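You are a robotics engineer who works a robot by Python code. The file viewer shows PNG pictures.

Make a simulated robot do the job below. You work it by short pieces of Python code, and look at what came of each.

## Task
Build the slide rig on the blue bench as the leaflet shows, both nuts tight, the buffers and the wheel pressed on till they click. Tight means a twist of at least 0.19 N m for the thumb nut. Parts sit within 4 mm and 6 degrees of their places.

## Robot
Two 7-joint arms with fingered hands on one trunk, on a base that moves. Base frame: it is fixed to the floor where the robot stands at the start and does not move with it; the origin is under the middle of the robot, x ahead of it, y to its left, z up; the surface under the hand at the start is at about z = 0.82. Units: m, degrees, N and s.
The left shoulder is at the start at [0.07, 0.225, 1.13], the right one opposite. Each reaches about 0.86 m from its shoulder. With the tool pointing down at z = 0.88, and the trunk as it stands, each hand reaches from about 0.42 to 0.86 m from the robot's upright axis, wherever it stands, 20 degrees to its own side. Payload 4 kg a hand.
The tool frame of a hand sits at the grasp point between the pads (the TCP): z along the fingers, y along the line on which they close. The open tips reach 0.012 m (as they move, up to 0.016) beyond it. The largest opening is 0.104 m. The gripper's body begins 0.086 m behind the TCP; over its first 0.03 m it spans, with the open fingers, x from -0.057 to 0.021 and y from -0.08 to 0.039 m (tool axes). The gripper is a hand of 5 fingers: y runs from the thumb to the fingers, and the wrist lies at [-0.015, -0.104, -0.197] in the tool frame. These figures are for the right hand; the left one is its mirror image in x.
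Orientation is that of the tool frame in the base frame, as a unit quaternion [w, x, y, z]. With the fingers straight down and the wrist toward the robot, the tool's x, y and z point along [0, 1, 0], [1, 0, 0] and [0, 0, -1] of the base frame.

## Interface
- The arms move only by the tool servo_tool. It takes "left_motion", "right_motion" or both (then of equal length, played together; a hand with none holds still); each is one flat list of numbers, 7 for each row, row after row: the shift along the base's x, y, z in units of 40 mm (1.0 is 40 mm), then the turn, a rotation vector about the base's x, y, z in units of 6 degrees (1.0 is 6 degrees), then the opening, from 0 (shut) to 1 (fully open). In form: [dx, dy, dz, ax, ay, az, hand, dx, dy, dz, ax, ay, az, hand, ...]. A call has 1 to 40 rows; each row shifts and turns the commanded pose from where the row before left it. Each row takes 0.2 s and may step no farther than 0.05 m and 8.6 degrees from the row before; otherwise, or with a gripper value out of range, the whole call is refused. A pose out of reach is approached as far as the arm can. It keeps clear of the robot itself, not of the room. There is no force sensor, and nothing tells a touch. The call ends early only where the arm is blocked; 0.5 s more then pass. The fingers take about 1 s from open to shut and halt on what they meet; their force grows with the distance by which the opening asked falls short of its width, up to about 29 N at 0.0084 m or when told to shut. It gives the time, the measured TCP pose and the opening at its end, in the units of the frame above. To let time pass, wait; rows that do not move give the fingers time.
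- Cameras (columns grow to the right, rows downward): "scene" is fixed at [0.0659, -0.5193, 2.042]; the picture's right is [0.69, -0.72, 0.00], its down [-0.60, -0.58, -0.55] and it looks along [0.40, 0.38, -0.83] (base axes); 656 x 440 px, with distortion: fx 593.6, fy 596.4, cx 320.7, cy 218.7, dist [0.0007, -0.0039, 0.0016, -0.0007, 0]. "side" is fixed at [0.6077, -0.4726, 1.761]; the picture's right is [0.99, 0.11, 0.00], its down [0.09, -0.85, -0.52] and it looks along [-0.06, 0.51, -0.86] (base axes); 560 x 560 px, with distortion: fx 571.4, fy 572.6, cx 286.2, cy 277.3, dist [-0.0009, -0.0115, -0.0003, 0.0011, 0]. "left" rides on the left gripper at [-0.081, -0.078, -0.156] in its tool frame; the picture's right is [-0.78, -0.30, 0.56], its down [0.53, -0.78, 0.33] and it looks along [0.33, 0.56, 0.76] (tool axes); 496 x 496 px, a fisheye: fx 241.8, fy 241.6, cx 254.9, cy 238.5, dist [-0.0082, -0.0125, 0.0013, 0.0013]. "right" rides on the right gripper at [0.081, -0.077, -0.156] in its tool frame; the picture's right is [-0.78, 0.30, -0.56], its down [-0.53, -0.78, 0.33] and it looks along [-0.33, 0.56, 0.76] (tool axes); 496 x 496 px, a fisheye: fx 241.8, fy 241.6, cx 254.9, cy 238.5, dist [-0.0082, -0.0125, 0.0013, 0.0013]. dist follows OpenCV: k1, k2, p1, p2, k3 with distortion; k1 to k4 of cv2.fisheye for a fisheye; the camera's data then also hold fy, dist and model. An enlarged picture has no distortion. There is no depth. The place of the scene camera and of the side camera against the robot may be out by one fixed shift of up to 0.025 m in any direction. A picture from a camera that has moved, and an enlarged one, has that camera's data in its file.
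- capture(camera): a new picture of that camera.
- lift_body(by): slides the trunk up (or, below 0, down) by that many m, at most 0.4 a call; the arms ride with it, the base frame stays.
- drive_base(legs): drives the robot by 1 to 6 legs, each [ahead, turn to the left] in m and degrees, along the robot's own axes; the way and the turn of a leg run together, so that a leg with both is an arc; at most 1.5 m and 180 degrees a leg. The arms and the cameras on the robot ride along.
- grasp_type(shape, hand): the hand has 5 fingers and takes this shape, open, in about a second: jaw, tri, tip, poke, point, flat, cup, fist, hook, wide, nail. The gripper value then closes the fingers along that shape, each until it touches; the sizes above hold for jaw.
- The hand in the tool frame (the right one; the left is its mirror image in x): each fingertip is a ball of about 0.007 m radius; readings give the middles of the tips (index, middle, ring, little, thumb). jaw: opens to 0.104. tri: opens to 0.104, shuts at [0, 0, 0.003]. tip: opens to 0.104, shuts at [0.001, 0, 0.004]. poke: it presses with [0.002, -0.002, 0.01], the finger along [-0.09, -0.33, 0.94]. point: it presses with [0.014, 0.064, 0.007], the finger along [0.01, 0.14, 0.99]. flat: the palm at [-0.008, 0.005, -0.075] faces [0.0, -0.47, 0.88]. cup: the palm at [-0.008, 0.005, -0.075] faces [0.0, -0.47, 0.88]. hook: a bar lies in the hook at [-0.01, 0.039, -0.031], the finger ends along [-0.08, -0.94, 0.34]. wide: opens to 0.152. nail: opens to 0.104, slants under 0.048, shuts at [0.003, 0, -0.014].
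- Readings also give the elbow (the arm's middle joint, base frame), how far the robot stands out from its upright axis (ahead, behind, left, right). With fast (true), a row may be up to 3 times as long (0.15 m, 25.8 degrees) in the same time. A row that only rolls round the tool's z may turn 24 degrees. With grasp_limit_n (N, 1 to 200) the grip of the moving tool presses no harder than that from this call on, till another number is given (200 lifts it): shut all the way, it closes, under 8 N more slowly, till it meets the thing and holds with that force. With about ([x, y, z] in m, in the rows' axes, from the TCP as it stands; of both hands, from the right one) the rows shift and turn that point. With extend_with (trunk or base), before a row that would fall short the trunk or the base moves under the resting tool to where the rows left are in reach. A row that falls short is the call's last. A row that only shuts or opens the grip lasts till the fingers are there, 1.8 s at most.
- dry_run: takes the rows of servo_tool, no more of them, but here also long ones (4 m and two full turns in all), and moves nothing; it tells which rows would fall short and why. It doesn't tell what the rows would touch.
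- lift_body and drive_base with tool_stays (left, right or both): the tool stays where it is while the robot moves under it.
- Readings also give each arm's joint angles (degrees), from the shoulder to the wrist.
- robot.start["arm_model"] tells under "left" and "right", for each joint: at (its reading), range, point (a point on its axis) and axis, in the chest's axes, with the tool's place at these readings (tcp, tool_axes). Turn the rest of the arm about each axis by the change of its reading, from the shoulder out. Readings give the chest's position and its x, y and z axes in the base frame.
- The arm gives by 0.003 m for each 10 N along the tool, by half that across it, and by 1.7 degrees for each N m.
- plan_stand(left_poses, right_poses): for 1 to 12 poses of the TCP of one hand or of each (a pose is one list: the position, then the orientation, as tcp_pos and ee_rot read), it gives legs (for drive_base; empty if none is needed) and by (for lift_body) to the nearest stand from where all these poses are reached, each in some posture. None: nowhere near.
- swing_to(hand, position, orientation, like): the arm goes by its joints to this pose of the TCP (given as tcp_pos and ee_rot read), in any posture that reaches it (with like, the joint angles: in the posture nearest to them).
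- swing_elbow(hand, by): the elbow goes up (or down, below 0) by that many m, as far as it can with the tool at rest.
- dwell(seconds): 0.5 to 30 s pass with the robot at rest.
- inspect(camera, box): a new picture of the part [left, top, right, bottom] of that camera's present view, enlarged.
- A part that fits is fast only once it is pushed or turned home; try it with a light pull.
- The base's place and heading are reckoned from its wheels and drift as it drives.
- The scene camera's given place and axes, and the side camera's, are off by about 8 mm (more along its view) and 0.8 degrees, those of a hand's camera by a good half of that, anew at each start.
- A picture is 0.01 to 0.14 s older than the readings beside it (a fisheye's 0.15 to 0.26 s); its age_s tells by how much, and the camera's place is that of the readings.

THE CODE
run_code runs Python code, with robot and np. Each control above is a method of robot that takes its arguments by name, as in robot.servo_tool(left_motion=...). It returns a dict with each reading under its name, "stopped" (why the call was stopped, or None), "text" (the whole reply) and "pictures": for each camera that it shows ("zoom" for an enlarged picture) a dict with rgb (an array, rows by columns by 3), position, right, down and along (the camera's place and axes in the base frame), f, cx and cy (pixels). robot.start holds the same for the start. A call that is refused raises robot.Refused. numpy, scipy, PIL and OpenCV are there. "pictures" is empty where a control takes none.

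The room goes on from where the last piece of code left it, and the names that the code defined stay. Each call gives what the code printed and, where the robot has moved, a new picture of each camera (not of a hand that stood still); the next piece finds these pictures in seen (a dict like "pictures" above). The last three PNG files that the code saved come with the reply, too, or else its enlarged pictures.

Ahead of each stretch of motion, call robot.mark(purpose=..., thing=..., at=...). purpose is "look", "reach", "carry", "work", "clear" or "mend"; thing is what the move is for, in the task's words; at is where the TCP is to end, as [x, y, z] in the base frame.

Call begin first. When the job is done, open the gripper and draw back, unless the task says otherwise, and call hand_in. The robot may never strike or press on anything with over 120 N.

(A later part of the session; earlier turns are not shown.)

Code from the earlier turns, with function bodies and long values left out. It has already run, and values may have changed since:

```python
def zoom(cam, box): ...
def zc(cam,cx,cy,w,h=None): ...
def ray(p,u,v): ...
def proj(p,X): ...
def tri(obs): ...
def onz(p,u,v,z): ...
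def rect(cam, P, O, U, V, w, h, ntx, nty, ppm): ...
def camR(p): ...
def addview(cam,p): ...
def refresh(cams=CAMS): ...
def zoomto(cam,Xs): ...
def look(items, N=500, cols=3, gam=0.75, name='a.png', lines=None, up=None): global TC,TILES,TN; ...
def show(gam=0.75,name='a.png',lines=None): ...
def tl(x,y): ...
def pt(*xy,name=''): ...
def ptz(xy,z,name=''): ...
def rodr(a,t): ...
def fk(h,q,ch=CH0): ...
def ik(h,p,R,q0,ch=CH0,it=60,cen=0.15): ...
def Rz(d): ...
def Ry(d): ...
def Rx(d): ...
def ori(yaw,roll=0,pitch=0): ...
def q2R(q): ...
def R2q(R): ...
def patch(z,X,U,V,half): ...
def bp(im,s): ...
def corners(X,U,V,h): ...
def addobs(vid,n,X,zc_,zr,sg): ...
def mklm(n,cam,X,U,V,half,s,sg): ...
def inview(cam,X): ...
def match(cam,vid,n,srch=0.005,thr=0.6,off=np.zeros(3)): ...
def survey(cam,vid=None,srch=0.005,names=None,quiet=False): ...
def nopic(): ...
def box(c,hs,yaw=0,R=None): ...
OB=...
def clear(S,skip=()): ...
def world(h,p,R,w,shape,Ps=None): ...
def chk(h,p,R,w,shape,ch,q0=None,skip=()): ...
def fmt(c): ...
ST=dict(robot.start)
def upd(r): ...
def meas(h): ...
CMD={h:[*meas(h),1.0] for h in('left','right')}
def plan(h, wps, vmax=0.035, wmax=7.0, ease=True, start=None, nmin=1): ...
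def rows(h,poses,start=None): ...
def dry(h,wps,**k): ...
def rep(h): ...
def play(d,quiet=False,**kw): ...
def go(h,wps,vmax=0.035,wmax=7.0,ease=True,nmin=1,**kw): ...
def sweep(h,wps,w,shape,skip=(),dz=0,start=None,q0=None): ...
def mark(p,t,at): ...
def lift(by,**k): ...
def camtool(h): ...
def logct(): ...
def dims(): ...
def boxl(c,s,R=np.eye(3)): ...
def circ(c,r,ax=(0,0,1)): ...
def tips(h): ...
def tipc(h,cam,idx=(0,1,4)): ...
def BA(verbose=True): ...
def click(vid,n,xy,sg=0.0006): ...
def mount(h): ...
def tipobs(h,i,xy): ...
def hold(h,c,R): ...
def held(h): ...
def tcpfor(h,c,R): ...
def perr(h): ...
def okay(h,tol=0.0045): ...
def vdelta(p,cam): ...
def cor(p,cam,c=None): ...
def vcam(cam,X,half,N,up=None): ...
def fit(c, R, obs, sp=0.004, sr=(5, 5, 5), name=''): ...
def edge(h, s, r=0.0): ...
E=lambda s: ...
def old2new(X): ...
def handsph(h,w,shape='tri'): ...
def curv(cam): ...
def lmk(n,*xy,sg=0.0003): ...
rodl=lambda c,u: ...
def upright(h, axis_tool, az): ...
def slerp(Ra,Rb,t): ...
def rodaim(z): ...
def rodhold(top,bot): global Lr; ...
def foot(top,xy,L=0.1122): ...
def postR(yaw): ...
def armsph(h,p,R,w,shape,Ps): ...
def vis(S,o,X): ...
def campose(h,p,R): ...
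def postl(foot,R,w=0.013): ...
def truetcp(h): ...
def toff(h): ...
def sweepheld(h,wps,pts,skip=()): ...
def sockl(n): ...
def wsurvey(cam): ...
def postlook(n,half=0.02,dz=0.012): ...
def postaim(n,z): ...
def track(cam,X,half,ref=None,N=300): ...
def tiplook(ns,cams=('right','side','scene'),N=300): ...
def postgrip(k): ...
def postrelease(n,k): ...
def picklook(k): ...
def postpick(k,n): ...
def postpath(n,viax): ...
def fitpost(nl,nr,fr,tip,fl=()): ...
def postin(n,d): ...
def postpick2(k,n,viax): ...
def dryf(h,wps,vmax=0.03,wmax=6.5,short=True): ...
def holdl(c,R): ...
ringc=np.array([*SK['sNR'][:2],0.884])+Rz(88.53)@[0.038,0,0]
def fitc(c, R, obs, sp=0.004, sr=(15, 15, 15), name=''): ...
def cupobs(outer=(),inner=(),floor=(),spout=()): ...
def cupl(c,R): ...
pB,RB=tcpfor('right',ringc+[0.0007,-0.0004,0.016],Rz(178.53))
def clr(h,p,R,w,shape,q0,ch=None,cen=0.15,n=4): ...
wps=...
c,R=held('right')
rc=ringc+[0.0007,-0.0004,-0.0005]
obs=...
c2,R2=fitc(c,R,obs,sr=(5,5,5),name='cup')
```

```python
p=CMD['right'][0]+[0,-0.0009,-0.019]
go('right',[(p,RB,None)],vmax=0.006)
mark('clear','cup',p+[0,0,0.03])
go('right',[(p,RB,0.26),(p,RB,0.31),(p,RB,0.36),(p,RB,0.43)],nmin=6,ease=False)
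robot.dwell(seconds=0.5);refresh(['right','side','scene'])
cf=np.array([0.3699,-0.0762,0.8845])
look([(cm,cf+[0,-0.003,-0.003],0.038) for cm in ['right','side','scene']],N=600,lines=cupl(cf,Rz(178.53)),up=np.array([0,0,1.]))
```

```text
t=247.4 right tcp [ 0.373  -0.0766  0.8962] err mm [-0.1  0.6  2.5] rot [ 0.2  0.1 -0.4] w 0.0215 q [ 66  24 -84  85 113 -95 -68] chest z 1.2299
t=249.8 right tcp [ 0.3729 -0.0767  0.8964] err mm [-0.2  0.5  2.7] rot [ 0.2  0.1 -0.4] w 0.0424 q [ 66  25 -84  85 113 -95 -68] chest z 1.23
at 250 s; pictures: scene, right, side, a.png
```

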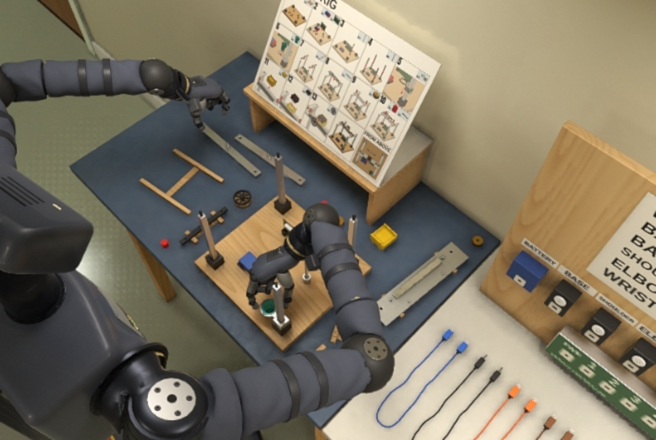

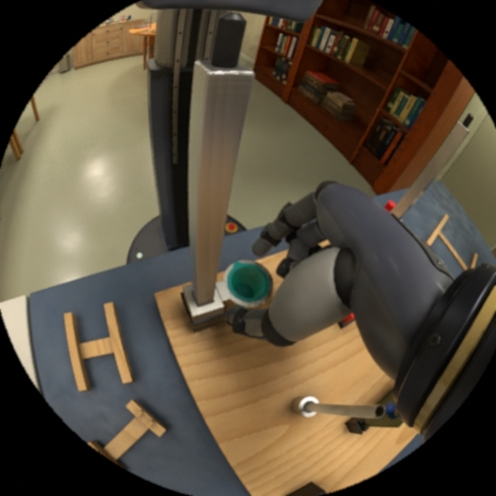

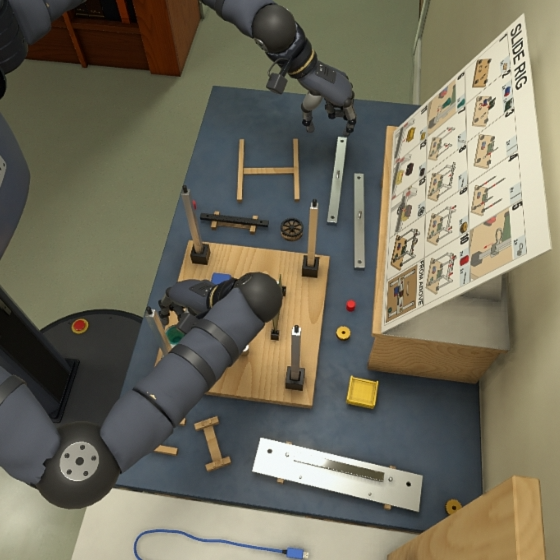

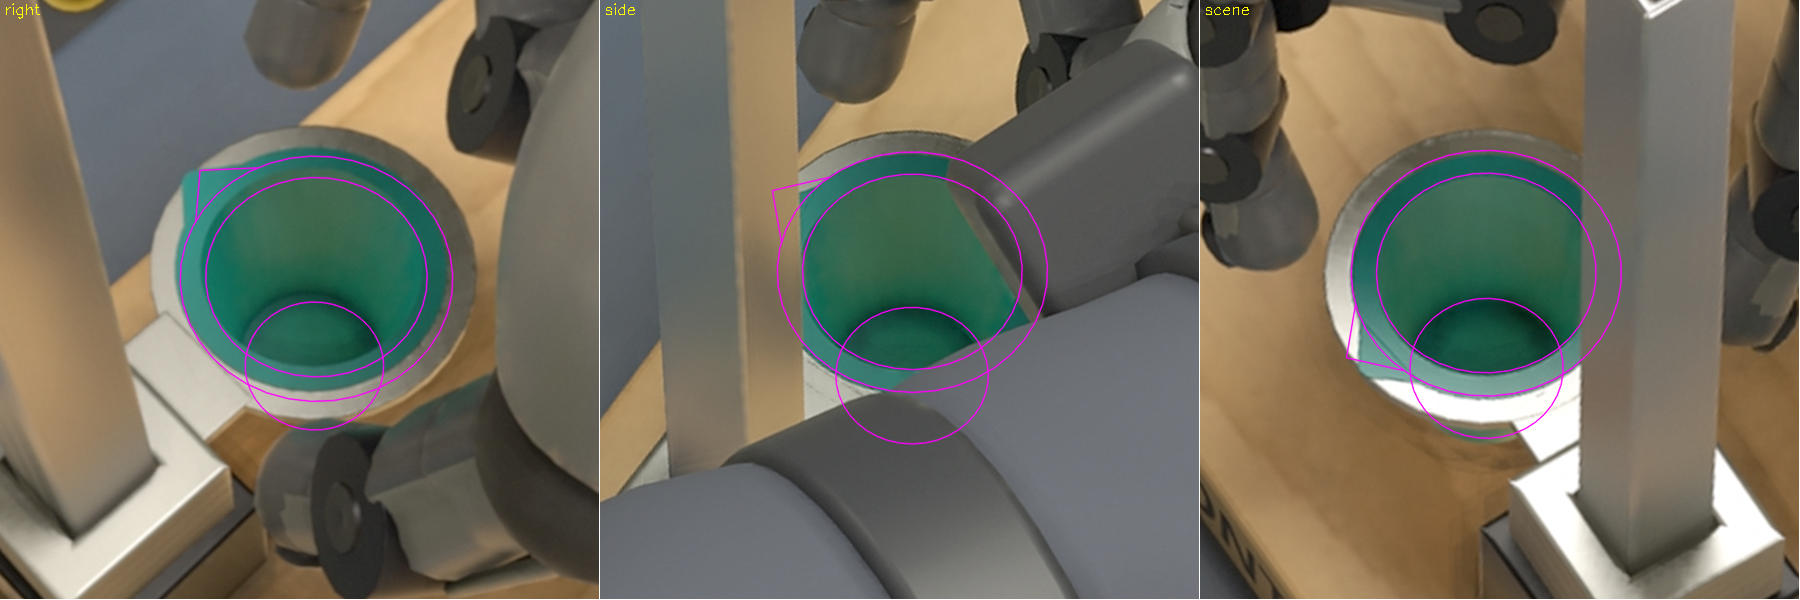

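```python
obs=cupobs([(1485,151),(1353,275),(1485,397),(1400,180),(1570,180),(1550,383)],[(1378,275),(1485,373),(1485,174)],[],[(1360,377)])
c2,R2=fitc(cf,Rz(178.53),obs,sp=0.002,sr=(1,1,15),name='cup scene');print(np.degrees(np.arctan2(R2[1,0],R2[0,0])))
obs=cupobs([(314,146),(176,268),(314,391),(451,268)],[(201,268),(314,366),(426,268),(314,169)],[],[(183,172)])
c3,R3=fitc(cf,Rz(178.53),obs,sp=0.003,sr=(1,1,15),name='cup right');print(np.degrees(np.arctan2(R3[1,0],R3[0,0])))
import re
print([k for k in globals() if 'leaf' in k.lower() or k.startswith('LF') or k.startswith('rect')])
lc,lh,lR=OB['leaf']
look([('side',lc+lR@[0.165,0.098,0.0],0.05),('scene',lc+lR@[0.165,0.098,0.0],0.05)],N=750,up=np.array([0,0,1.]))
```

```text
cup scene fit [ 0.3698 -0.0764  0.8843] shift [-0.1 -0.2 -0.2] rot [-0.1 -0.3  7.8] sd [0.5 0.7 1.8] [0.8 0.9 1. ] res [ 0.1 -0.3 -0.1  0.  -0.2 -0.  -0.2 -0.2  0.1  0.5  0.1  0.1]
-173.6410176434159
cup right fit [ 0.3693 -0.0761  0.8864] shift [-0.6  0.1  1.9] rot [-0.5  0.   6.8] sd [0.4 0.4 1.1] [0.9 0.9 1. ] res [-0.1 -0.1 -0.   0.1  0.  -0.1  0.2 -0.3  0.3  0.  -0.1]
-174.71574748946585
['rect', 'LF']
at 250 s; pictures: a.png
```

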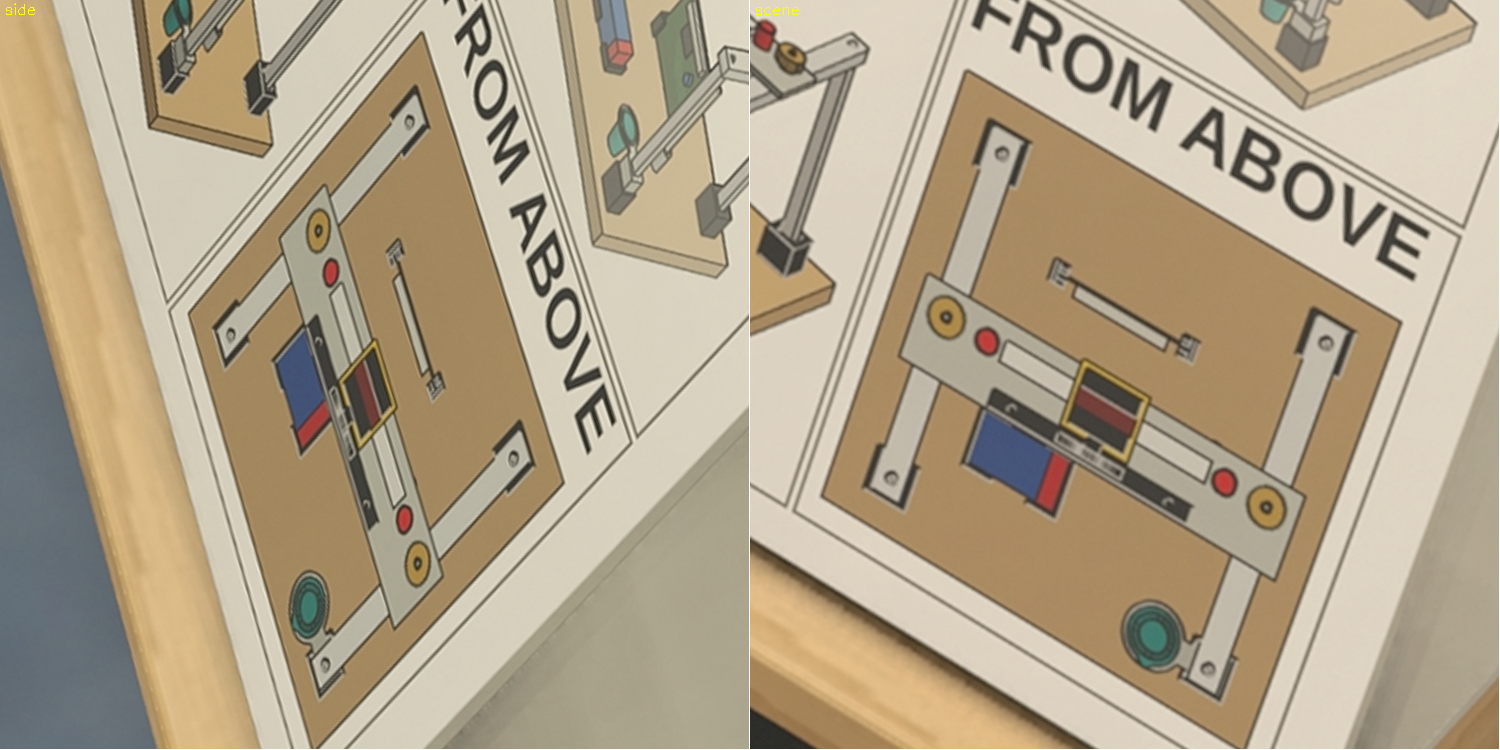

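```python
p=CMD['right'][0].copy()
mark('mend','cup',p)
go('right',[(p+[0,0,0.004],RB,0.40),(p+[0,0,0.004],RB,0.10)],nmin=5,ease=False)
robot.dwell(seconds=0.5);refresh(['right','side','scene'])
tp=tips('right')[[0,4]];print(((tp-cf)*1000).round(1));toff('right')
look([(cm,cf+[0,0,0.005],0.03) for cm in ['right','side','scene']],N=600,lines=cupl(cf,Rz(186))+sum([tipc('right',cm,(0,4)) for cm in ['scene']],[]),up=np.array([0,0,1.]))
```

```text
t=252.3 right tcp [ 0.3726 -0.0781  0.8989] err mm [-0.5 -0.9  1.2] rot [ 0.2  0.1 -0.4] w 0.0082 q [ 66  25 -84  85 113 -95 -68] chest z 1.23
[[ -8.5   4.2  11.5]
 [ 10.9 -12.   11.2]]
right true-cmd [-0.4 -0.4  1.4] read-cmd [-0.5 -0.9  1.2]
at 253 s; pictures: scene, right, side, a.png
```

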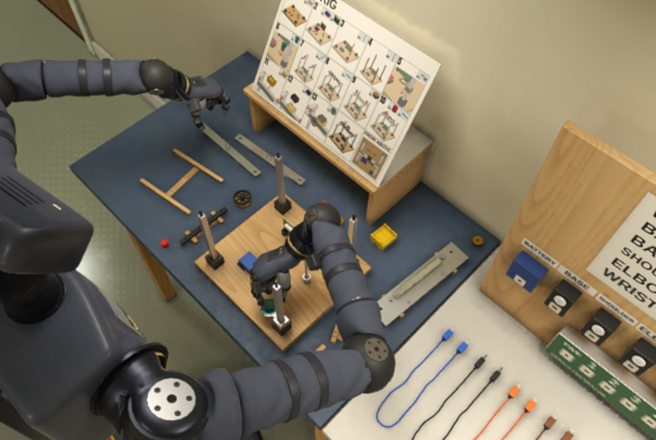

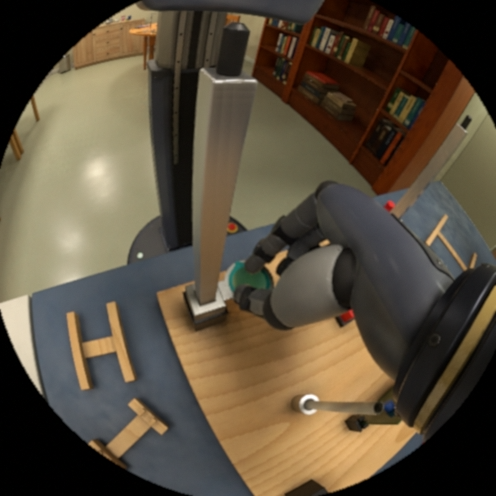

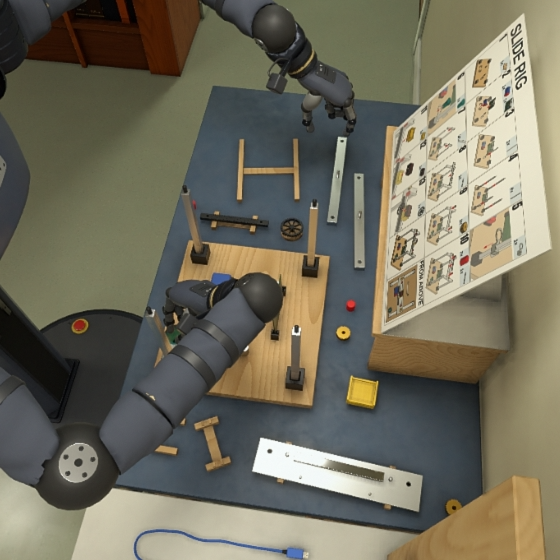

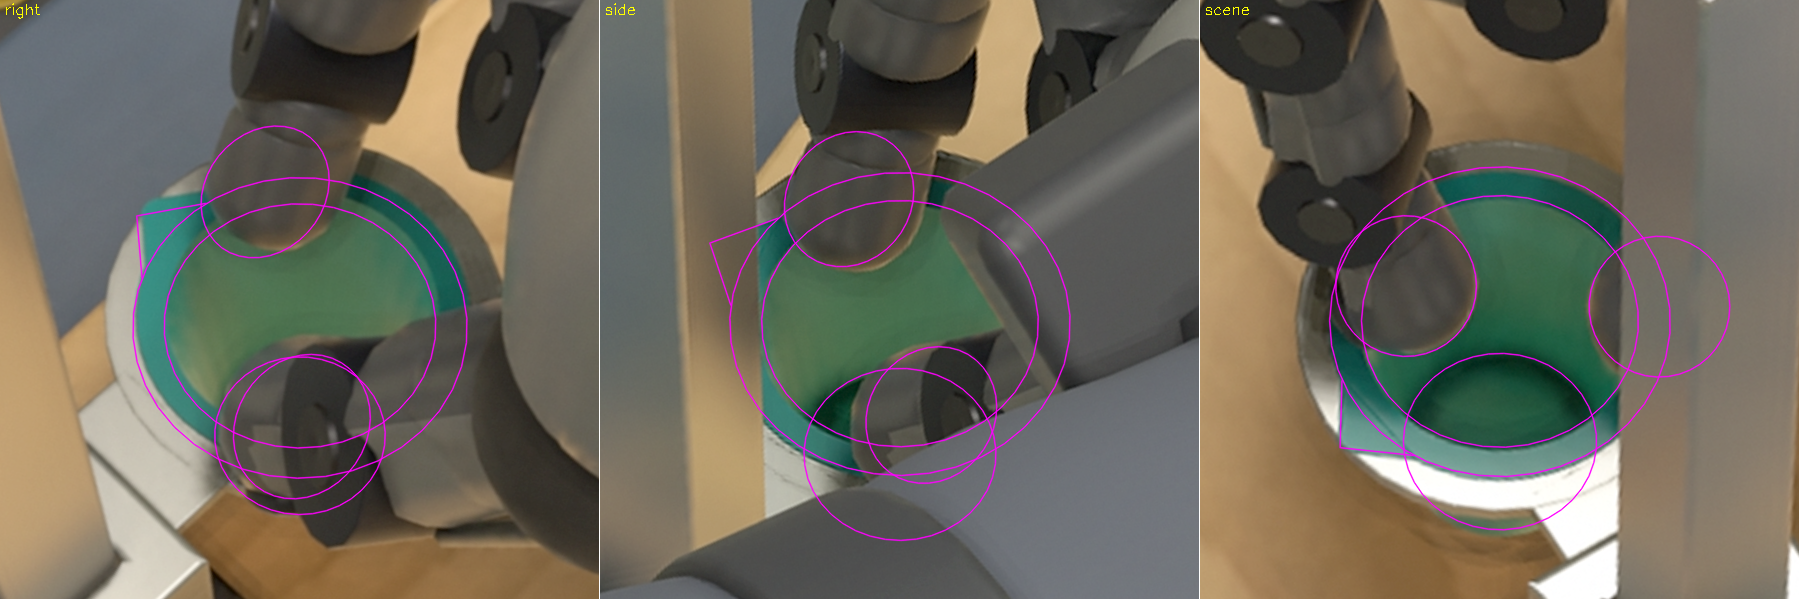

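```python
p=CMD['right'][0]+[-0.001,0.0034,0]
p2=p-[0,0,0.0058]
go('right',[(p,RB,None),(p2,RB,None)],vmax=0.003,quiet=True)
Rr=Rz(-7.4);p3=cf+Rr@(p2-cf)
go('right',[(p3,Rr@RB,None)],wmax=2.5,ease=False)
refresh(['right','side','scene'])
tp=tips('right')[[0,4]];print(((tp-cf)*1000).round(1))
look([(cm,cf+[0,0,0.005],0.03) for cm in ['right','scene']],N=600,lines=cupl(cf,Rz(178.53)),up=np.array([0,0,1.]))
```

```text
t=255.1 right tcp [ 0.371  -0.0728  0.8948] err mm [-1.4  1.3  2.9] rot [ 0.1 -0.4 -0. ] w 0.0112 q [ 65  27 -83  87 113 -91 -63] chest z 1.2307
[[-8.4 11.5  7.8]
 [ 8.  -5.9  7.5]]
at 255 s; pictures: scene, right, side, a.png
```

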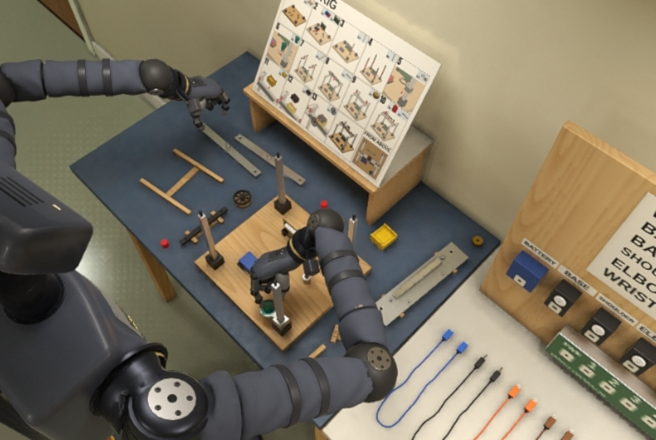

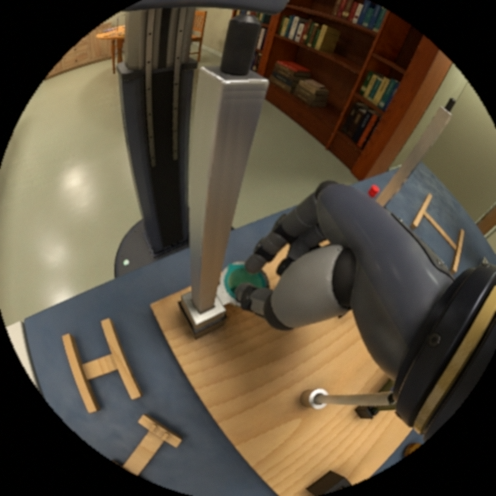

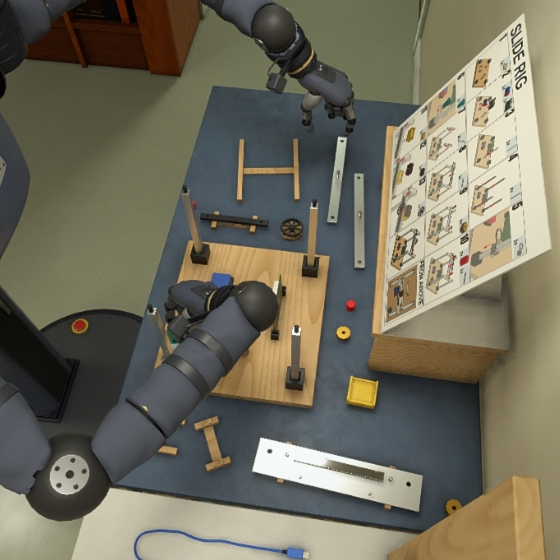

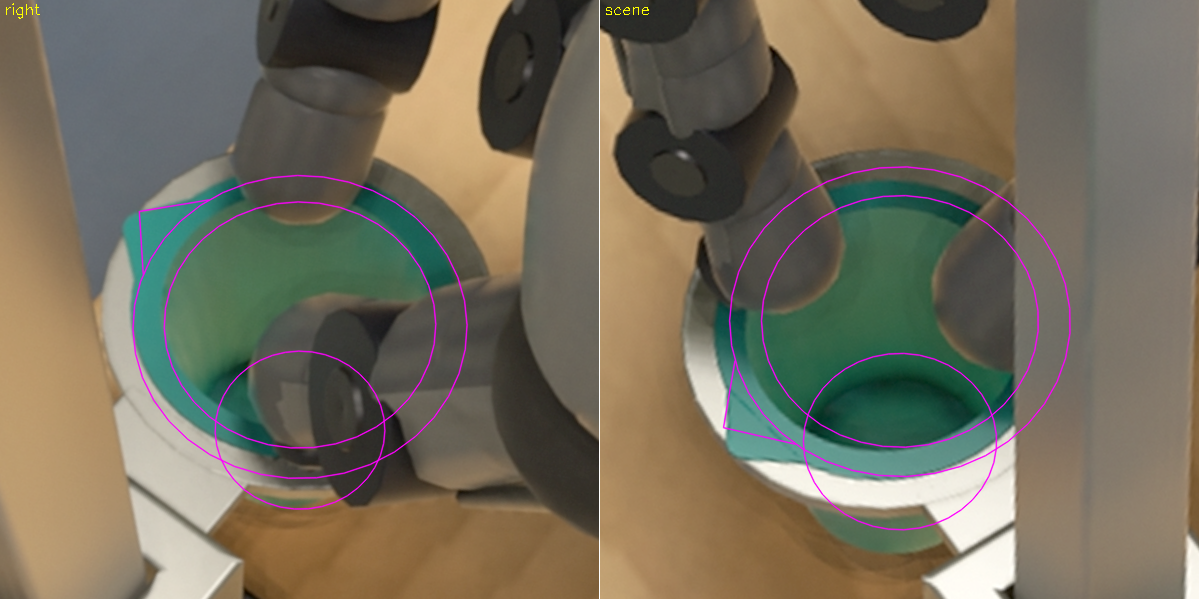

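```python
p=CMD['right'][0]+[0.0006,-0.0018,-0.0015];R=CMD['right'][1]
Rr=Rz(-8);p3=cf+Rr@(p-cf)
clr('right',p3,Rr@R,0.012,'tip',ST['right_joint angles'],cen=0,n=6)
go('right',[(p,R,None)],quiet=True)
refresh(['right','side','scene'])
tp=tips('right')[[0,4]];print(((tp-cf)*1000).round(1))
look([(cm,cf+[0,0,0.005],0.03) for cm in ['right','scene','side']],N=600,lines=cupl(cf,Rz(178.53)),up=np.array([0,0,1.]))
```

```text
[ 63.  30. -82.  88. 113. -86. -59.] mg 29 err 0.0 [(-5, 'hold', 10), (8, 'rod', 23), (12, 'psNR', 10), (16, 'sNR', 10), (17, 'psFR', 26), (41, 'board', 10)]
[[-8.2 10.1  8.5]
 [ 8.2 -7.3  8.2]]
at 256 s; pictures: scene, side, a.png
```

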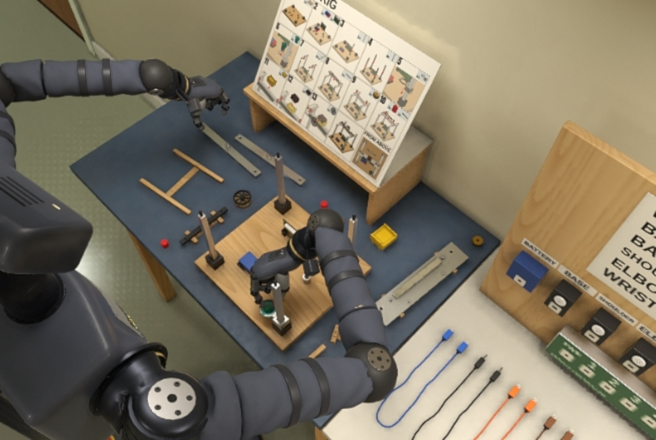

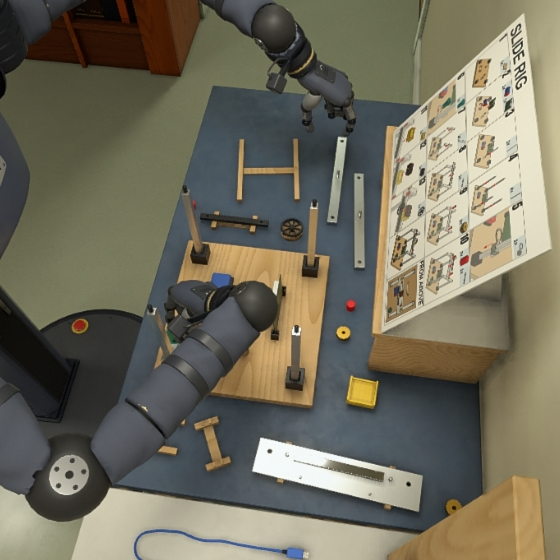

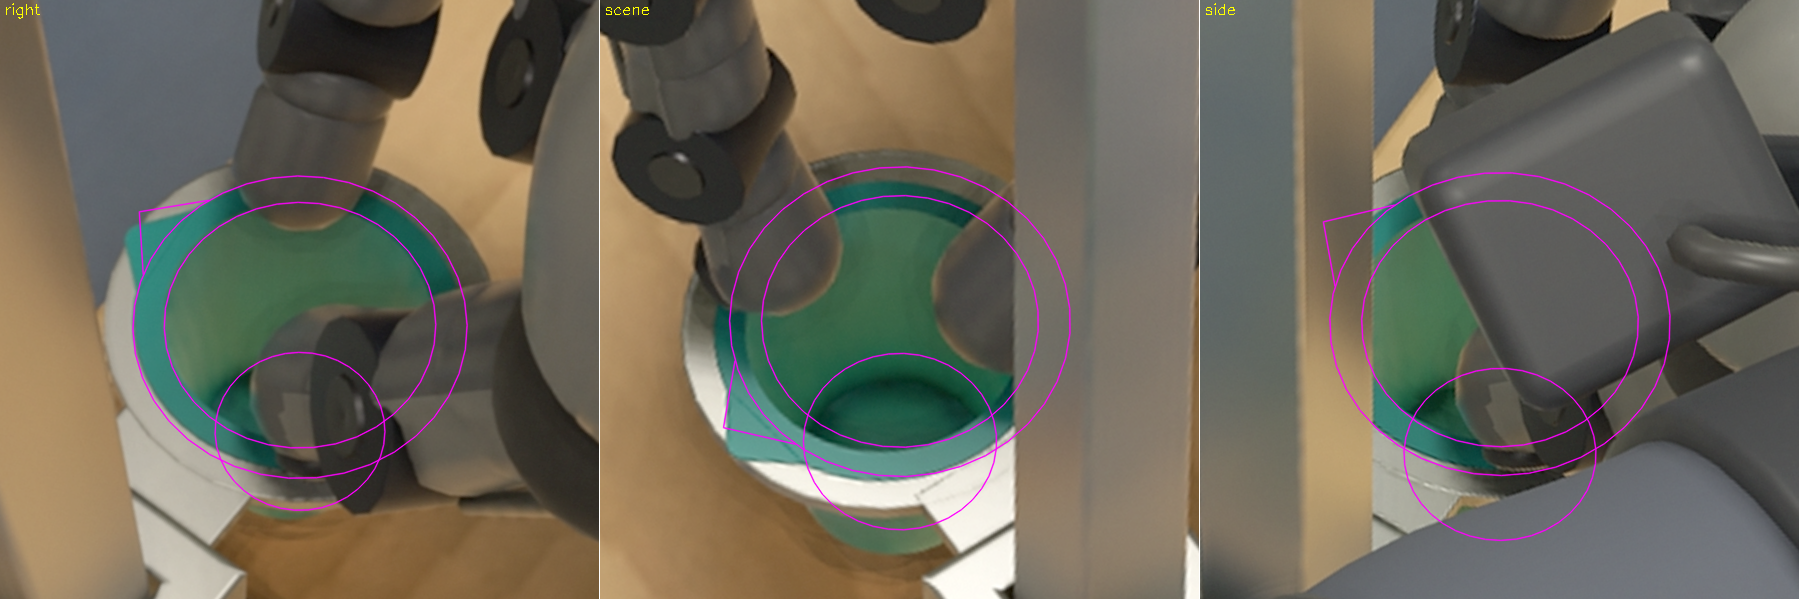

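```python
p=CMD['right'][0].copy();R=CMD['right'][1];m=cf+[0,0,0.006]
for tw,dr in [(0,0),(-9,0),(-9,-3),(-9,-6)]:
    Rr=Rz(tw)@R@Ry(dr)@R.T;print(tw,dr,end=' ');clr('right',m+Rr@(p-[0,0,0.0015]-m),Rr@R,0.012,'tip',ST['right_joint angles'],cen=0,n=5)
```

```text
0 0 [ 64.  27. -83.  86. 113. -91. -64.] mg 24 err 0.0 [(-6, 'hold', 10), (12, 'rod', 23), (13, 'psFR', 26), (14, 'psNR', 10), (16, 'sNR', 10)]
-9 0 [ 63.  31. -81.  89. 113. -86. -59.] mg 29 err 0.0 [(-6, 'hold', 10), (6, 'rod', 23), (12, 'psNR', 10), (15, 'sNR', 10), (17, 'psFR', 26)]
-9 -3 [ 62.  32. -81.  91. 111. -84. -59.] mg 31 err 0.0 [(-6, 'hold', 10), (12, 'rod', 23), (12, 'psNR', 10), (15, 'sNR', 10), (25, 'psFR', 26)]
-9 -6 [ 62.  34. -80.  94. 110. -82. -60.] mg 33 err 0.0 [(-6, 'hold', 10), (12, 'psNR', 11), (15, 'sNR', 10), (18, 'rod', 23), (34, 'psFR', 26)]
at 256 s; pictures: none, as the robot has not moved
```

```python
p1=p-[0,0,0.0018]
Rr=Rz(-8)@R@Ry(-3)@R.T
go('right',[(p1,R,None)],quiet=True)
go('right',[(m+Rr@(p1-m),Rr@R,None)],wmax=2.0,ease=False)
refresh(['right','side','scene'])
tp=tips('right')[[0,4]];print(((tp-cf)*1000).round(1))
look([(cm,cf+[0,0,0.005],0.03) for cm in ['right','scene']],N=600,lines=cupl(cf,Rz(178.53)),up=np.array([0,0,1.]))
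```

```text
t=257.5 right tcp [ 0.3728 -0.0731  0.8955] err mm [-0.3  3.2  6.8] rot [ 0.1 -0.7 -0. ] w 0.0123 q [ 63  32 -81  92 111 -84 -59] chest z 1.231
[[-5.2 12.5  8.4]
 [ 8.  -9.6  8.5]]
at 258 s; pictures: scene, right, side, a.png
```

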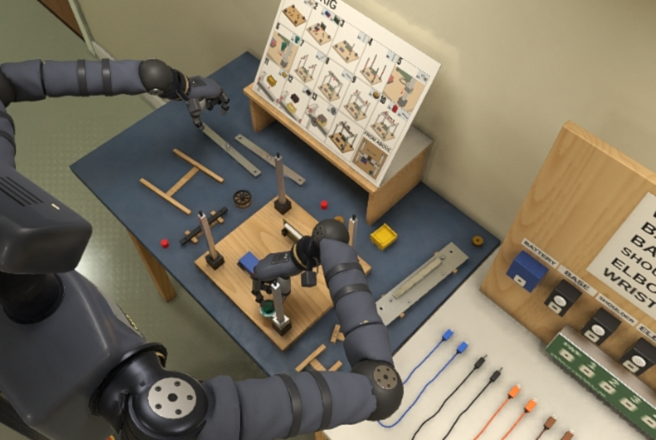

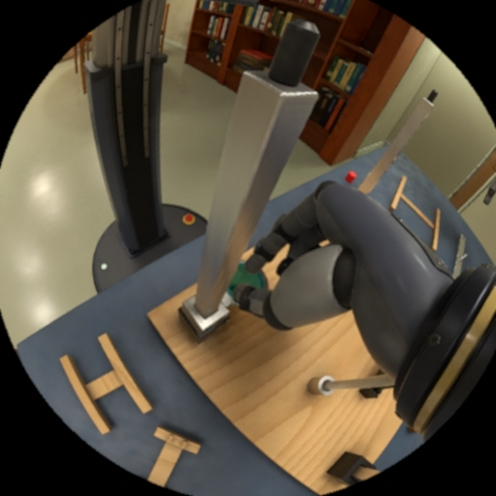

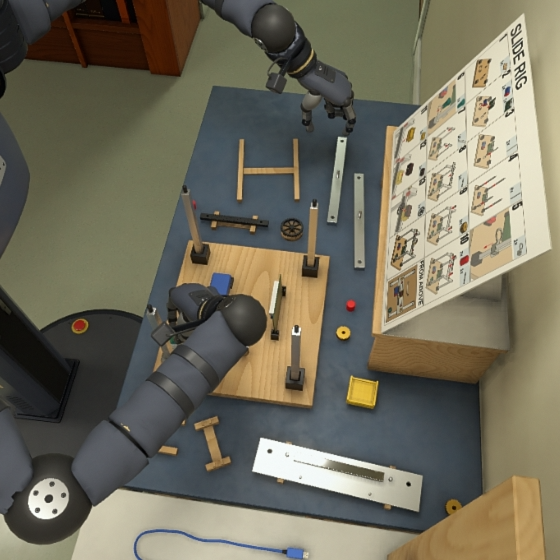

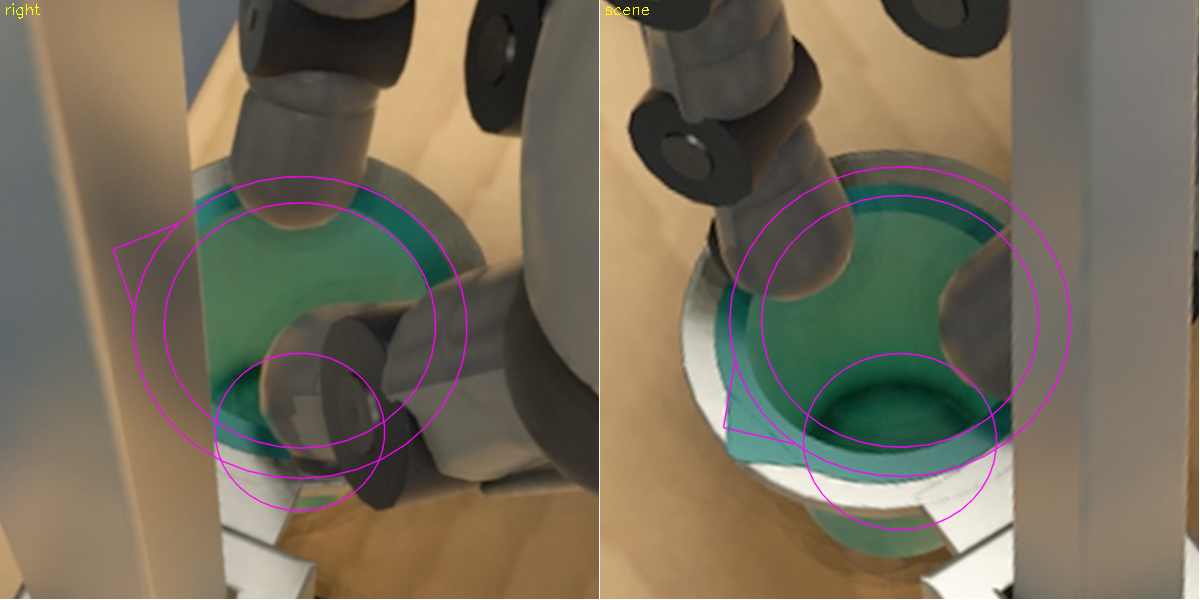

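```python
p=CMD['right'][0]+[0,0,0.0042];R=CMD['right'][1]
go('right',[(p,R,None)])
refresh(['right','side','scene'])
tp=tips('right')[[0,4]];print(((tp-cf)*1000).round(1))
clr('right',meas('right')[0],R,0.012,'tip',ST['right_joint angles'],cen=0,n=5)
look([('right',tp[0]-[0,0,0.005],0.016),('right',tp[1]-[0,0,0.005],0.016),('scene',tp[0]-[0,0,0.005],0.016),('side',cf,0.03),('scene',[0.485,-0.075,0.95],0.05),('right',cf+[0,0.03,0.01],0.06)],N=500,up=np.array([0,0,1.]),gam=0.6)
```

```text
t=258.5 right tcp [ 0.3721 -0.0744  0.8974] err mm [-1.   1.9  4.5] rot [ 0.  -0.6  0. ] w 0.0107 q [ 63  32 -80  92 111 -84 -59] chest z 1.2309
[[ -5.9  11.2  10.3]
 [  9.  -11.5   9. ]]
[ 63.  32. -81.  92. 112. -85. -59.] mg 30 err 0.0 [(2, 'hold', 10), (14, 'psNR', 10), (20, 'rod', 23), (23, 'sNR', 10), (27, 'psFR', 26)]
at 259 s; pictures: scene, side, a.png
```

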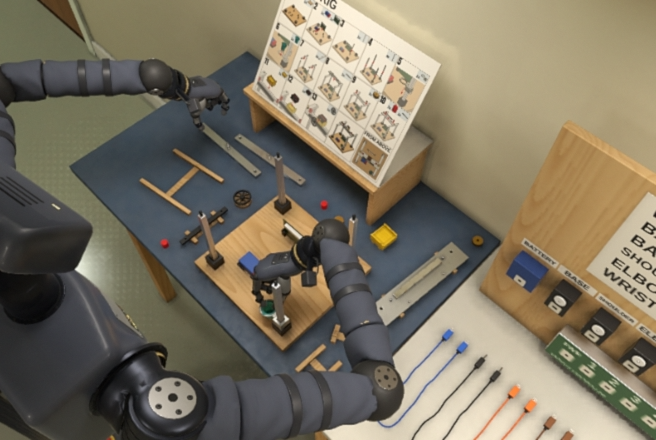

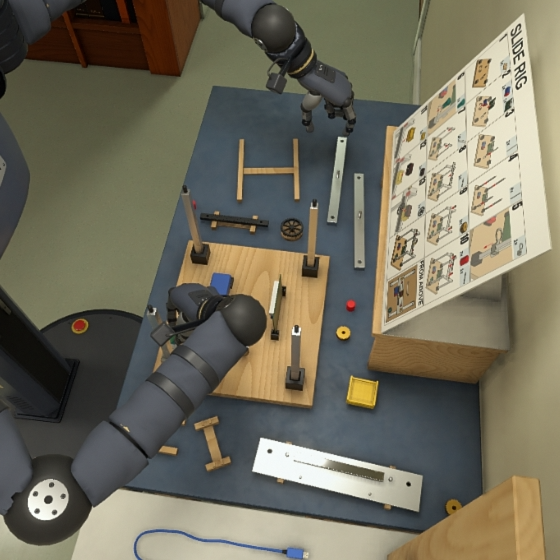

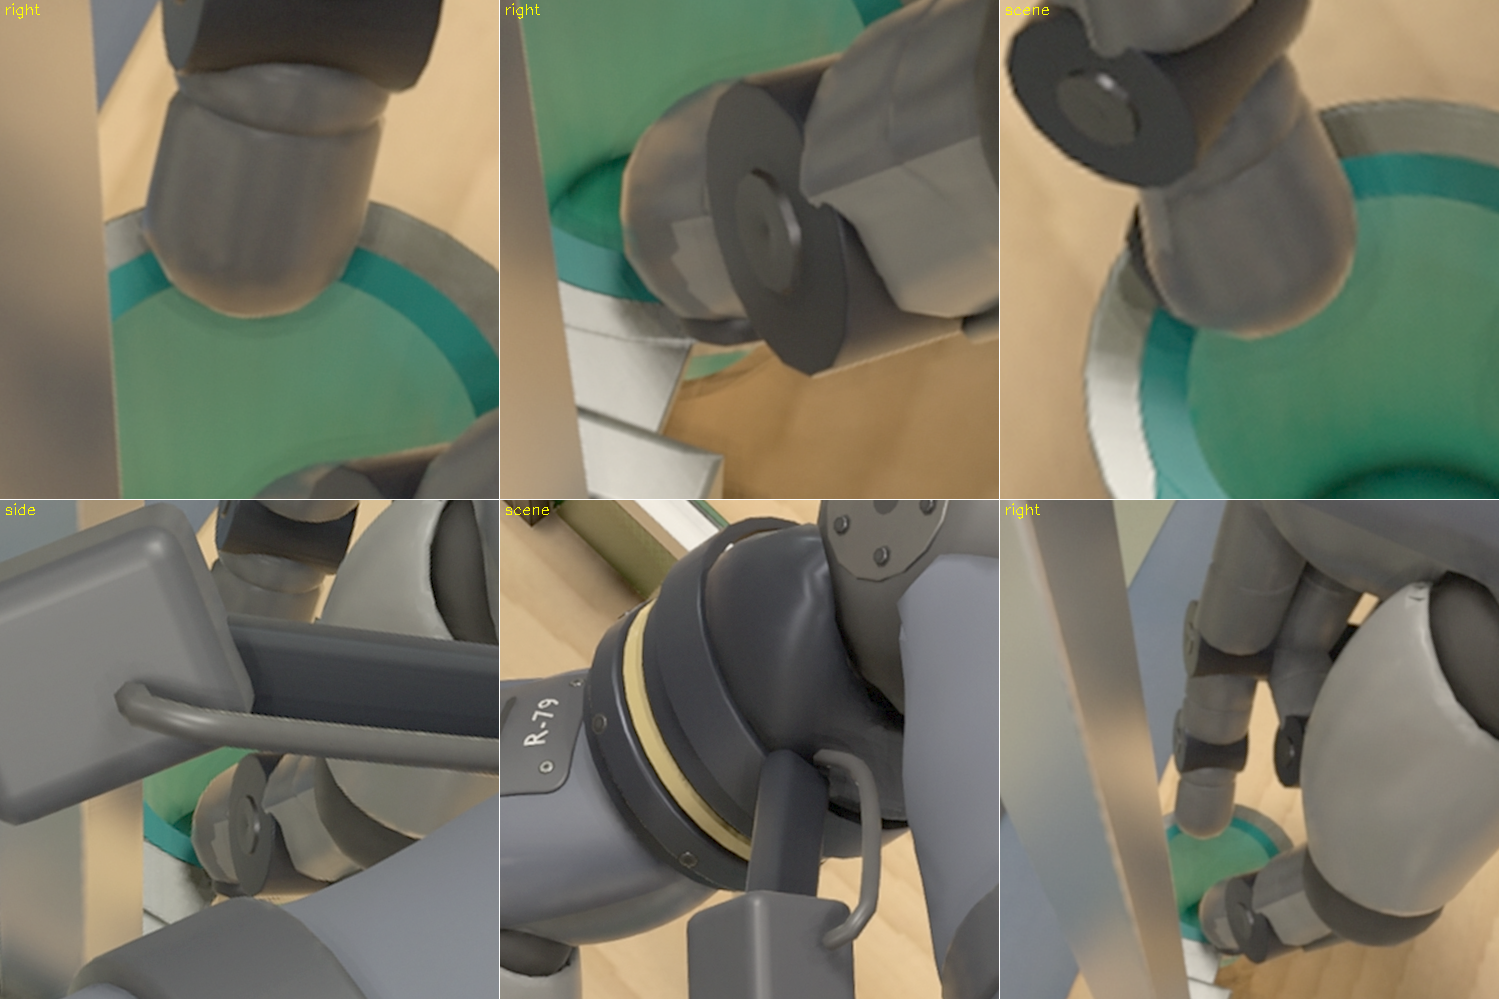

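```python
pt_=2.5 if ori(138,10,2.5)[2,1]>0 else -2.5
Rn=ori(138,10,pt_);print(Rn.round(3))
tl_=np.array(ST['right_fingertips'])[[0,4]];mid=tl_.mean(0);print(tl_)
pn=cf+[-0.0007,0,0.013]-Rn@mid
clr('right',pn-[0,0,0.006],Rn,0.02,'tip',ST['right_joint angles'],cen=0,n=6);clr('right',pn-[0,0,0.006],Rz(-8)@Rn,0.02,'tip',ST['right_joint angles'],cen=0,n=6)
go('right',[(CMD['right'][0]+[0,0,0.007],None,None),(pn,Rn,0.2)],vmax=0.006,wmax=5)
robot.dwell(seconds=0.5);refresh(['right','side','scene'])
tp=tips('right')[[0,4]];print(((tp-cf)*1000).round(1))
look([(cm,cf+[0,0,0.005],0.032) for cm in ['right','scene','side']],N=600,lines=cupl(cf,Rz(178.53))+[[t] for t in tp],up=np.array([0,0,1.]),gam=0.6)
```

```text
[[-0.659 -0.737 -0.148]
 [-0.732  0.674 -0.1  ]
 [ 0.174  0.043 -0.984]]
[[ 0.0009  0.0121  0.0037]
 [-0.0003 -0.015   0.0034]]
[ 63.  32. -80.  97. 107. -86. -73.] mg 29 err 0.0 [(0, 'hold', 10), (14, 'psNR', 11), (21, 'sNR', 10), (44, 'rod', 23), (46, 'board', 10), (49, 'psFR', 26)]
[ 62.  35. -80.  99. 107. -81. -68.] mg 34 err 0.0 [(0, 'hold', 10), (9, 'psNR', 13), (20, 'sNR', 10), (41, 'rod', 23), (46, 'board', 10), (55, 'psFR', 26)]
t=260.5 right tcp [ 0.3677 -0.0753  0.9017] err mm [-1.2 -0.7  0.7] rot [ 0.  -0.2 -0. ] w 0.0195 q [ 64  33 -81  98 108 -86 -72] chest z 1.2298
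[[-14.8  11.5  14.2]
 [ 10.3 -10.8  13.7]]
at 261 s; pictures: scene, right, side, a.png
```

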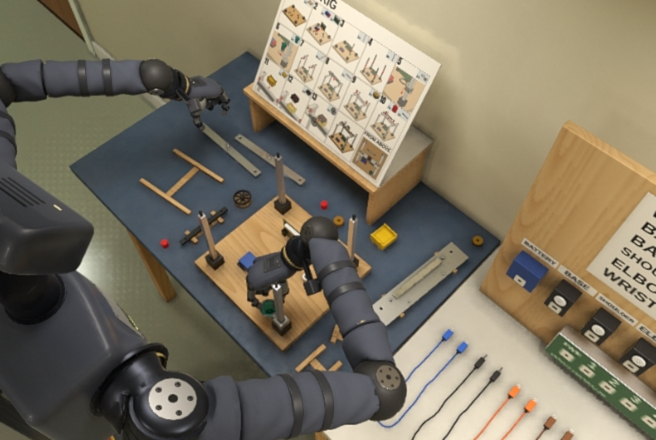

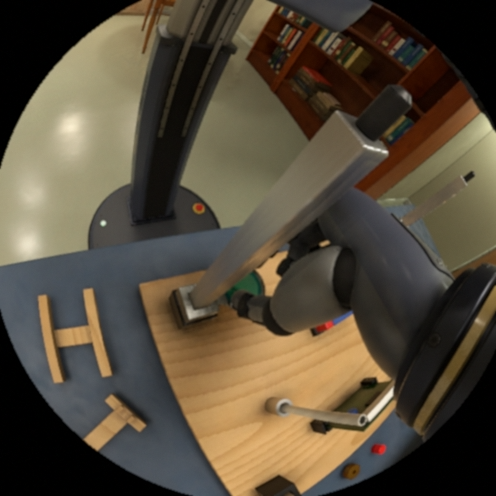

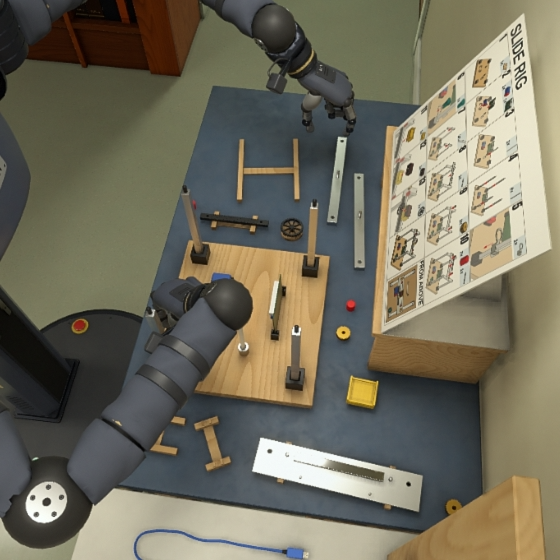

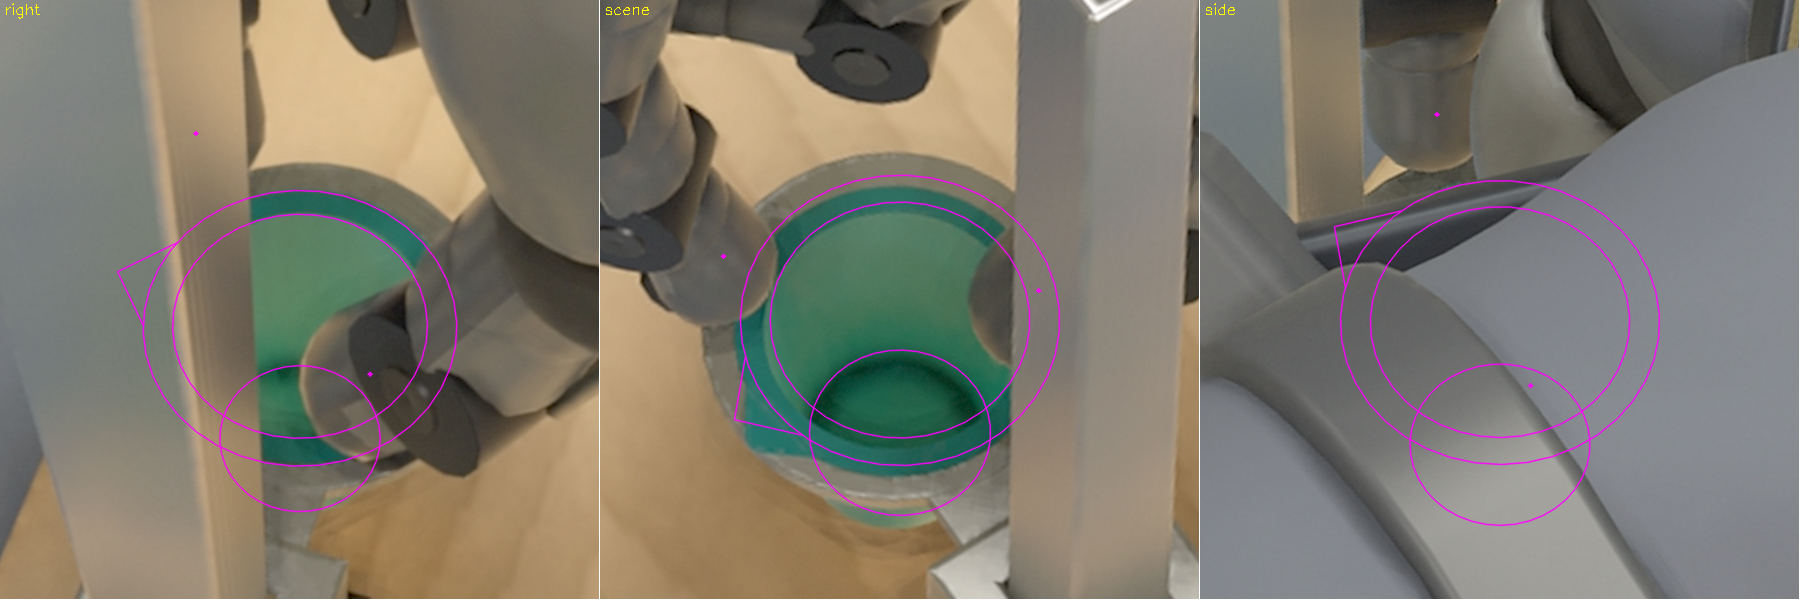

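```python
p=CMD['right'][0]+[0.0024,-0.0006,0]
go('right',[(p-[0,0,0.002],Rn,None),(p-[0,0,0.0076],Rn,None)],vmax=0.003)
robot.dwell(seconds=0.5);refresh(['right','side','scene'])
tp=tips('right')[[0,4]];print(((tp-cf)*1000).round(1))
cf2=cf+[-0.0013,-0.0006,0]
look([(cm,cf+[0,0,0.005],0.032) for cm in ['right','scene','side']],N=600,lines=cupl(cf2,Rz(178.53))+[[t] for t in tp],up=np.array([0,0,1.]),gam=0.6)
```

```text
t=262.3 right tcp [ 0.3699 -0.0761  0.8959] err mm [-1.4 -0.9  2.5] rot [ 0.  -0.2 -0.2] w 0.02 q [ 64  32 -81  97 108 -86 -73] chest z 1.2298
[[-12.6  10.7   8.4]
 [ 12.5 -11.7   7.9]]
at 263 s; pictures: scene, right, side, a.png
```

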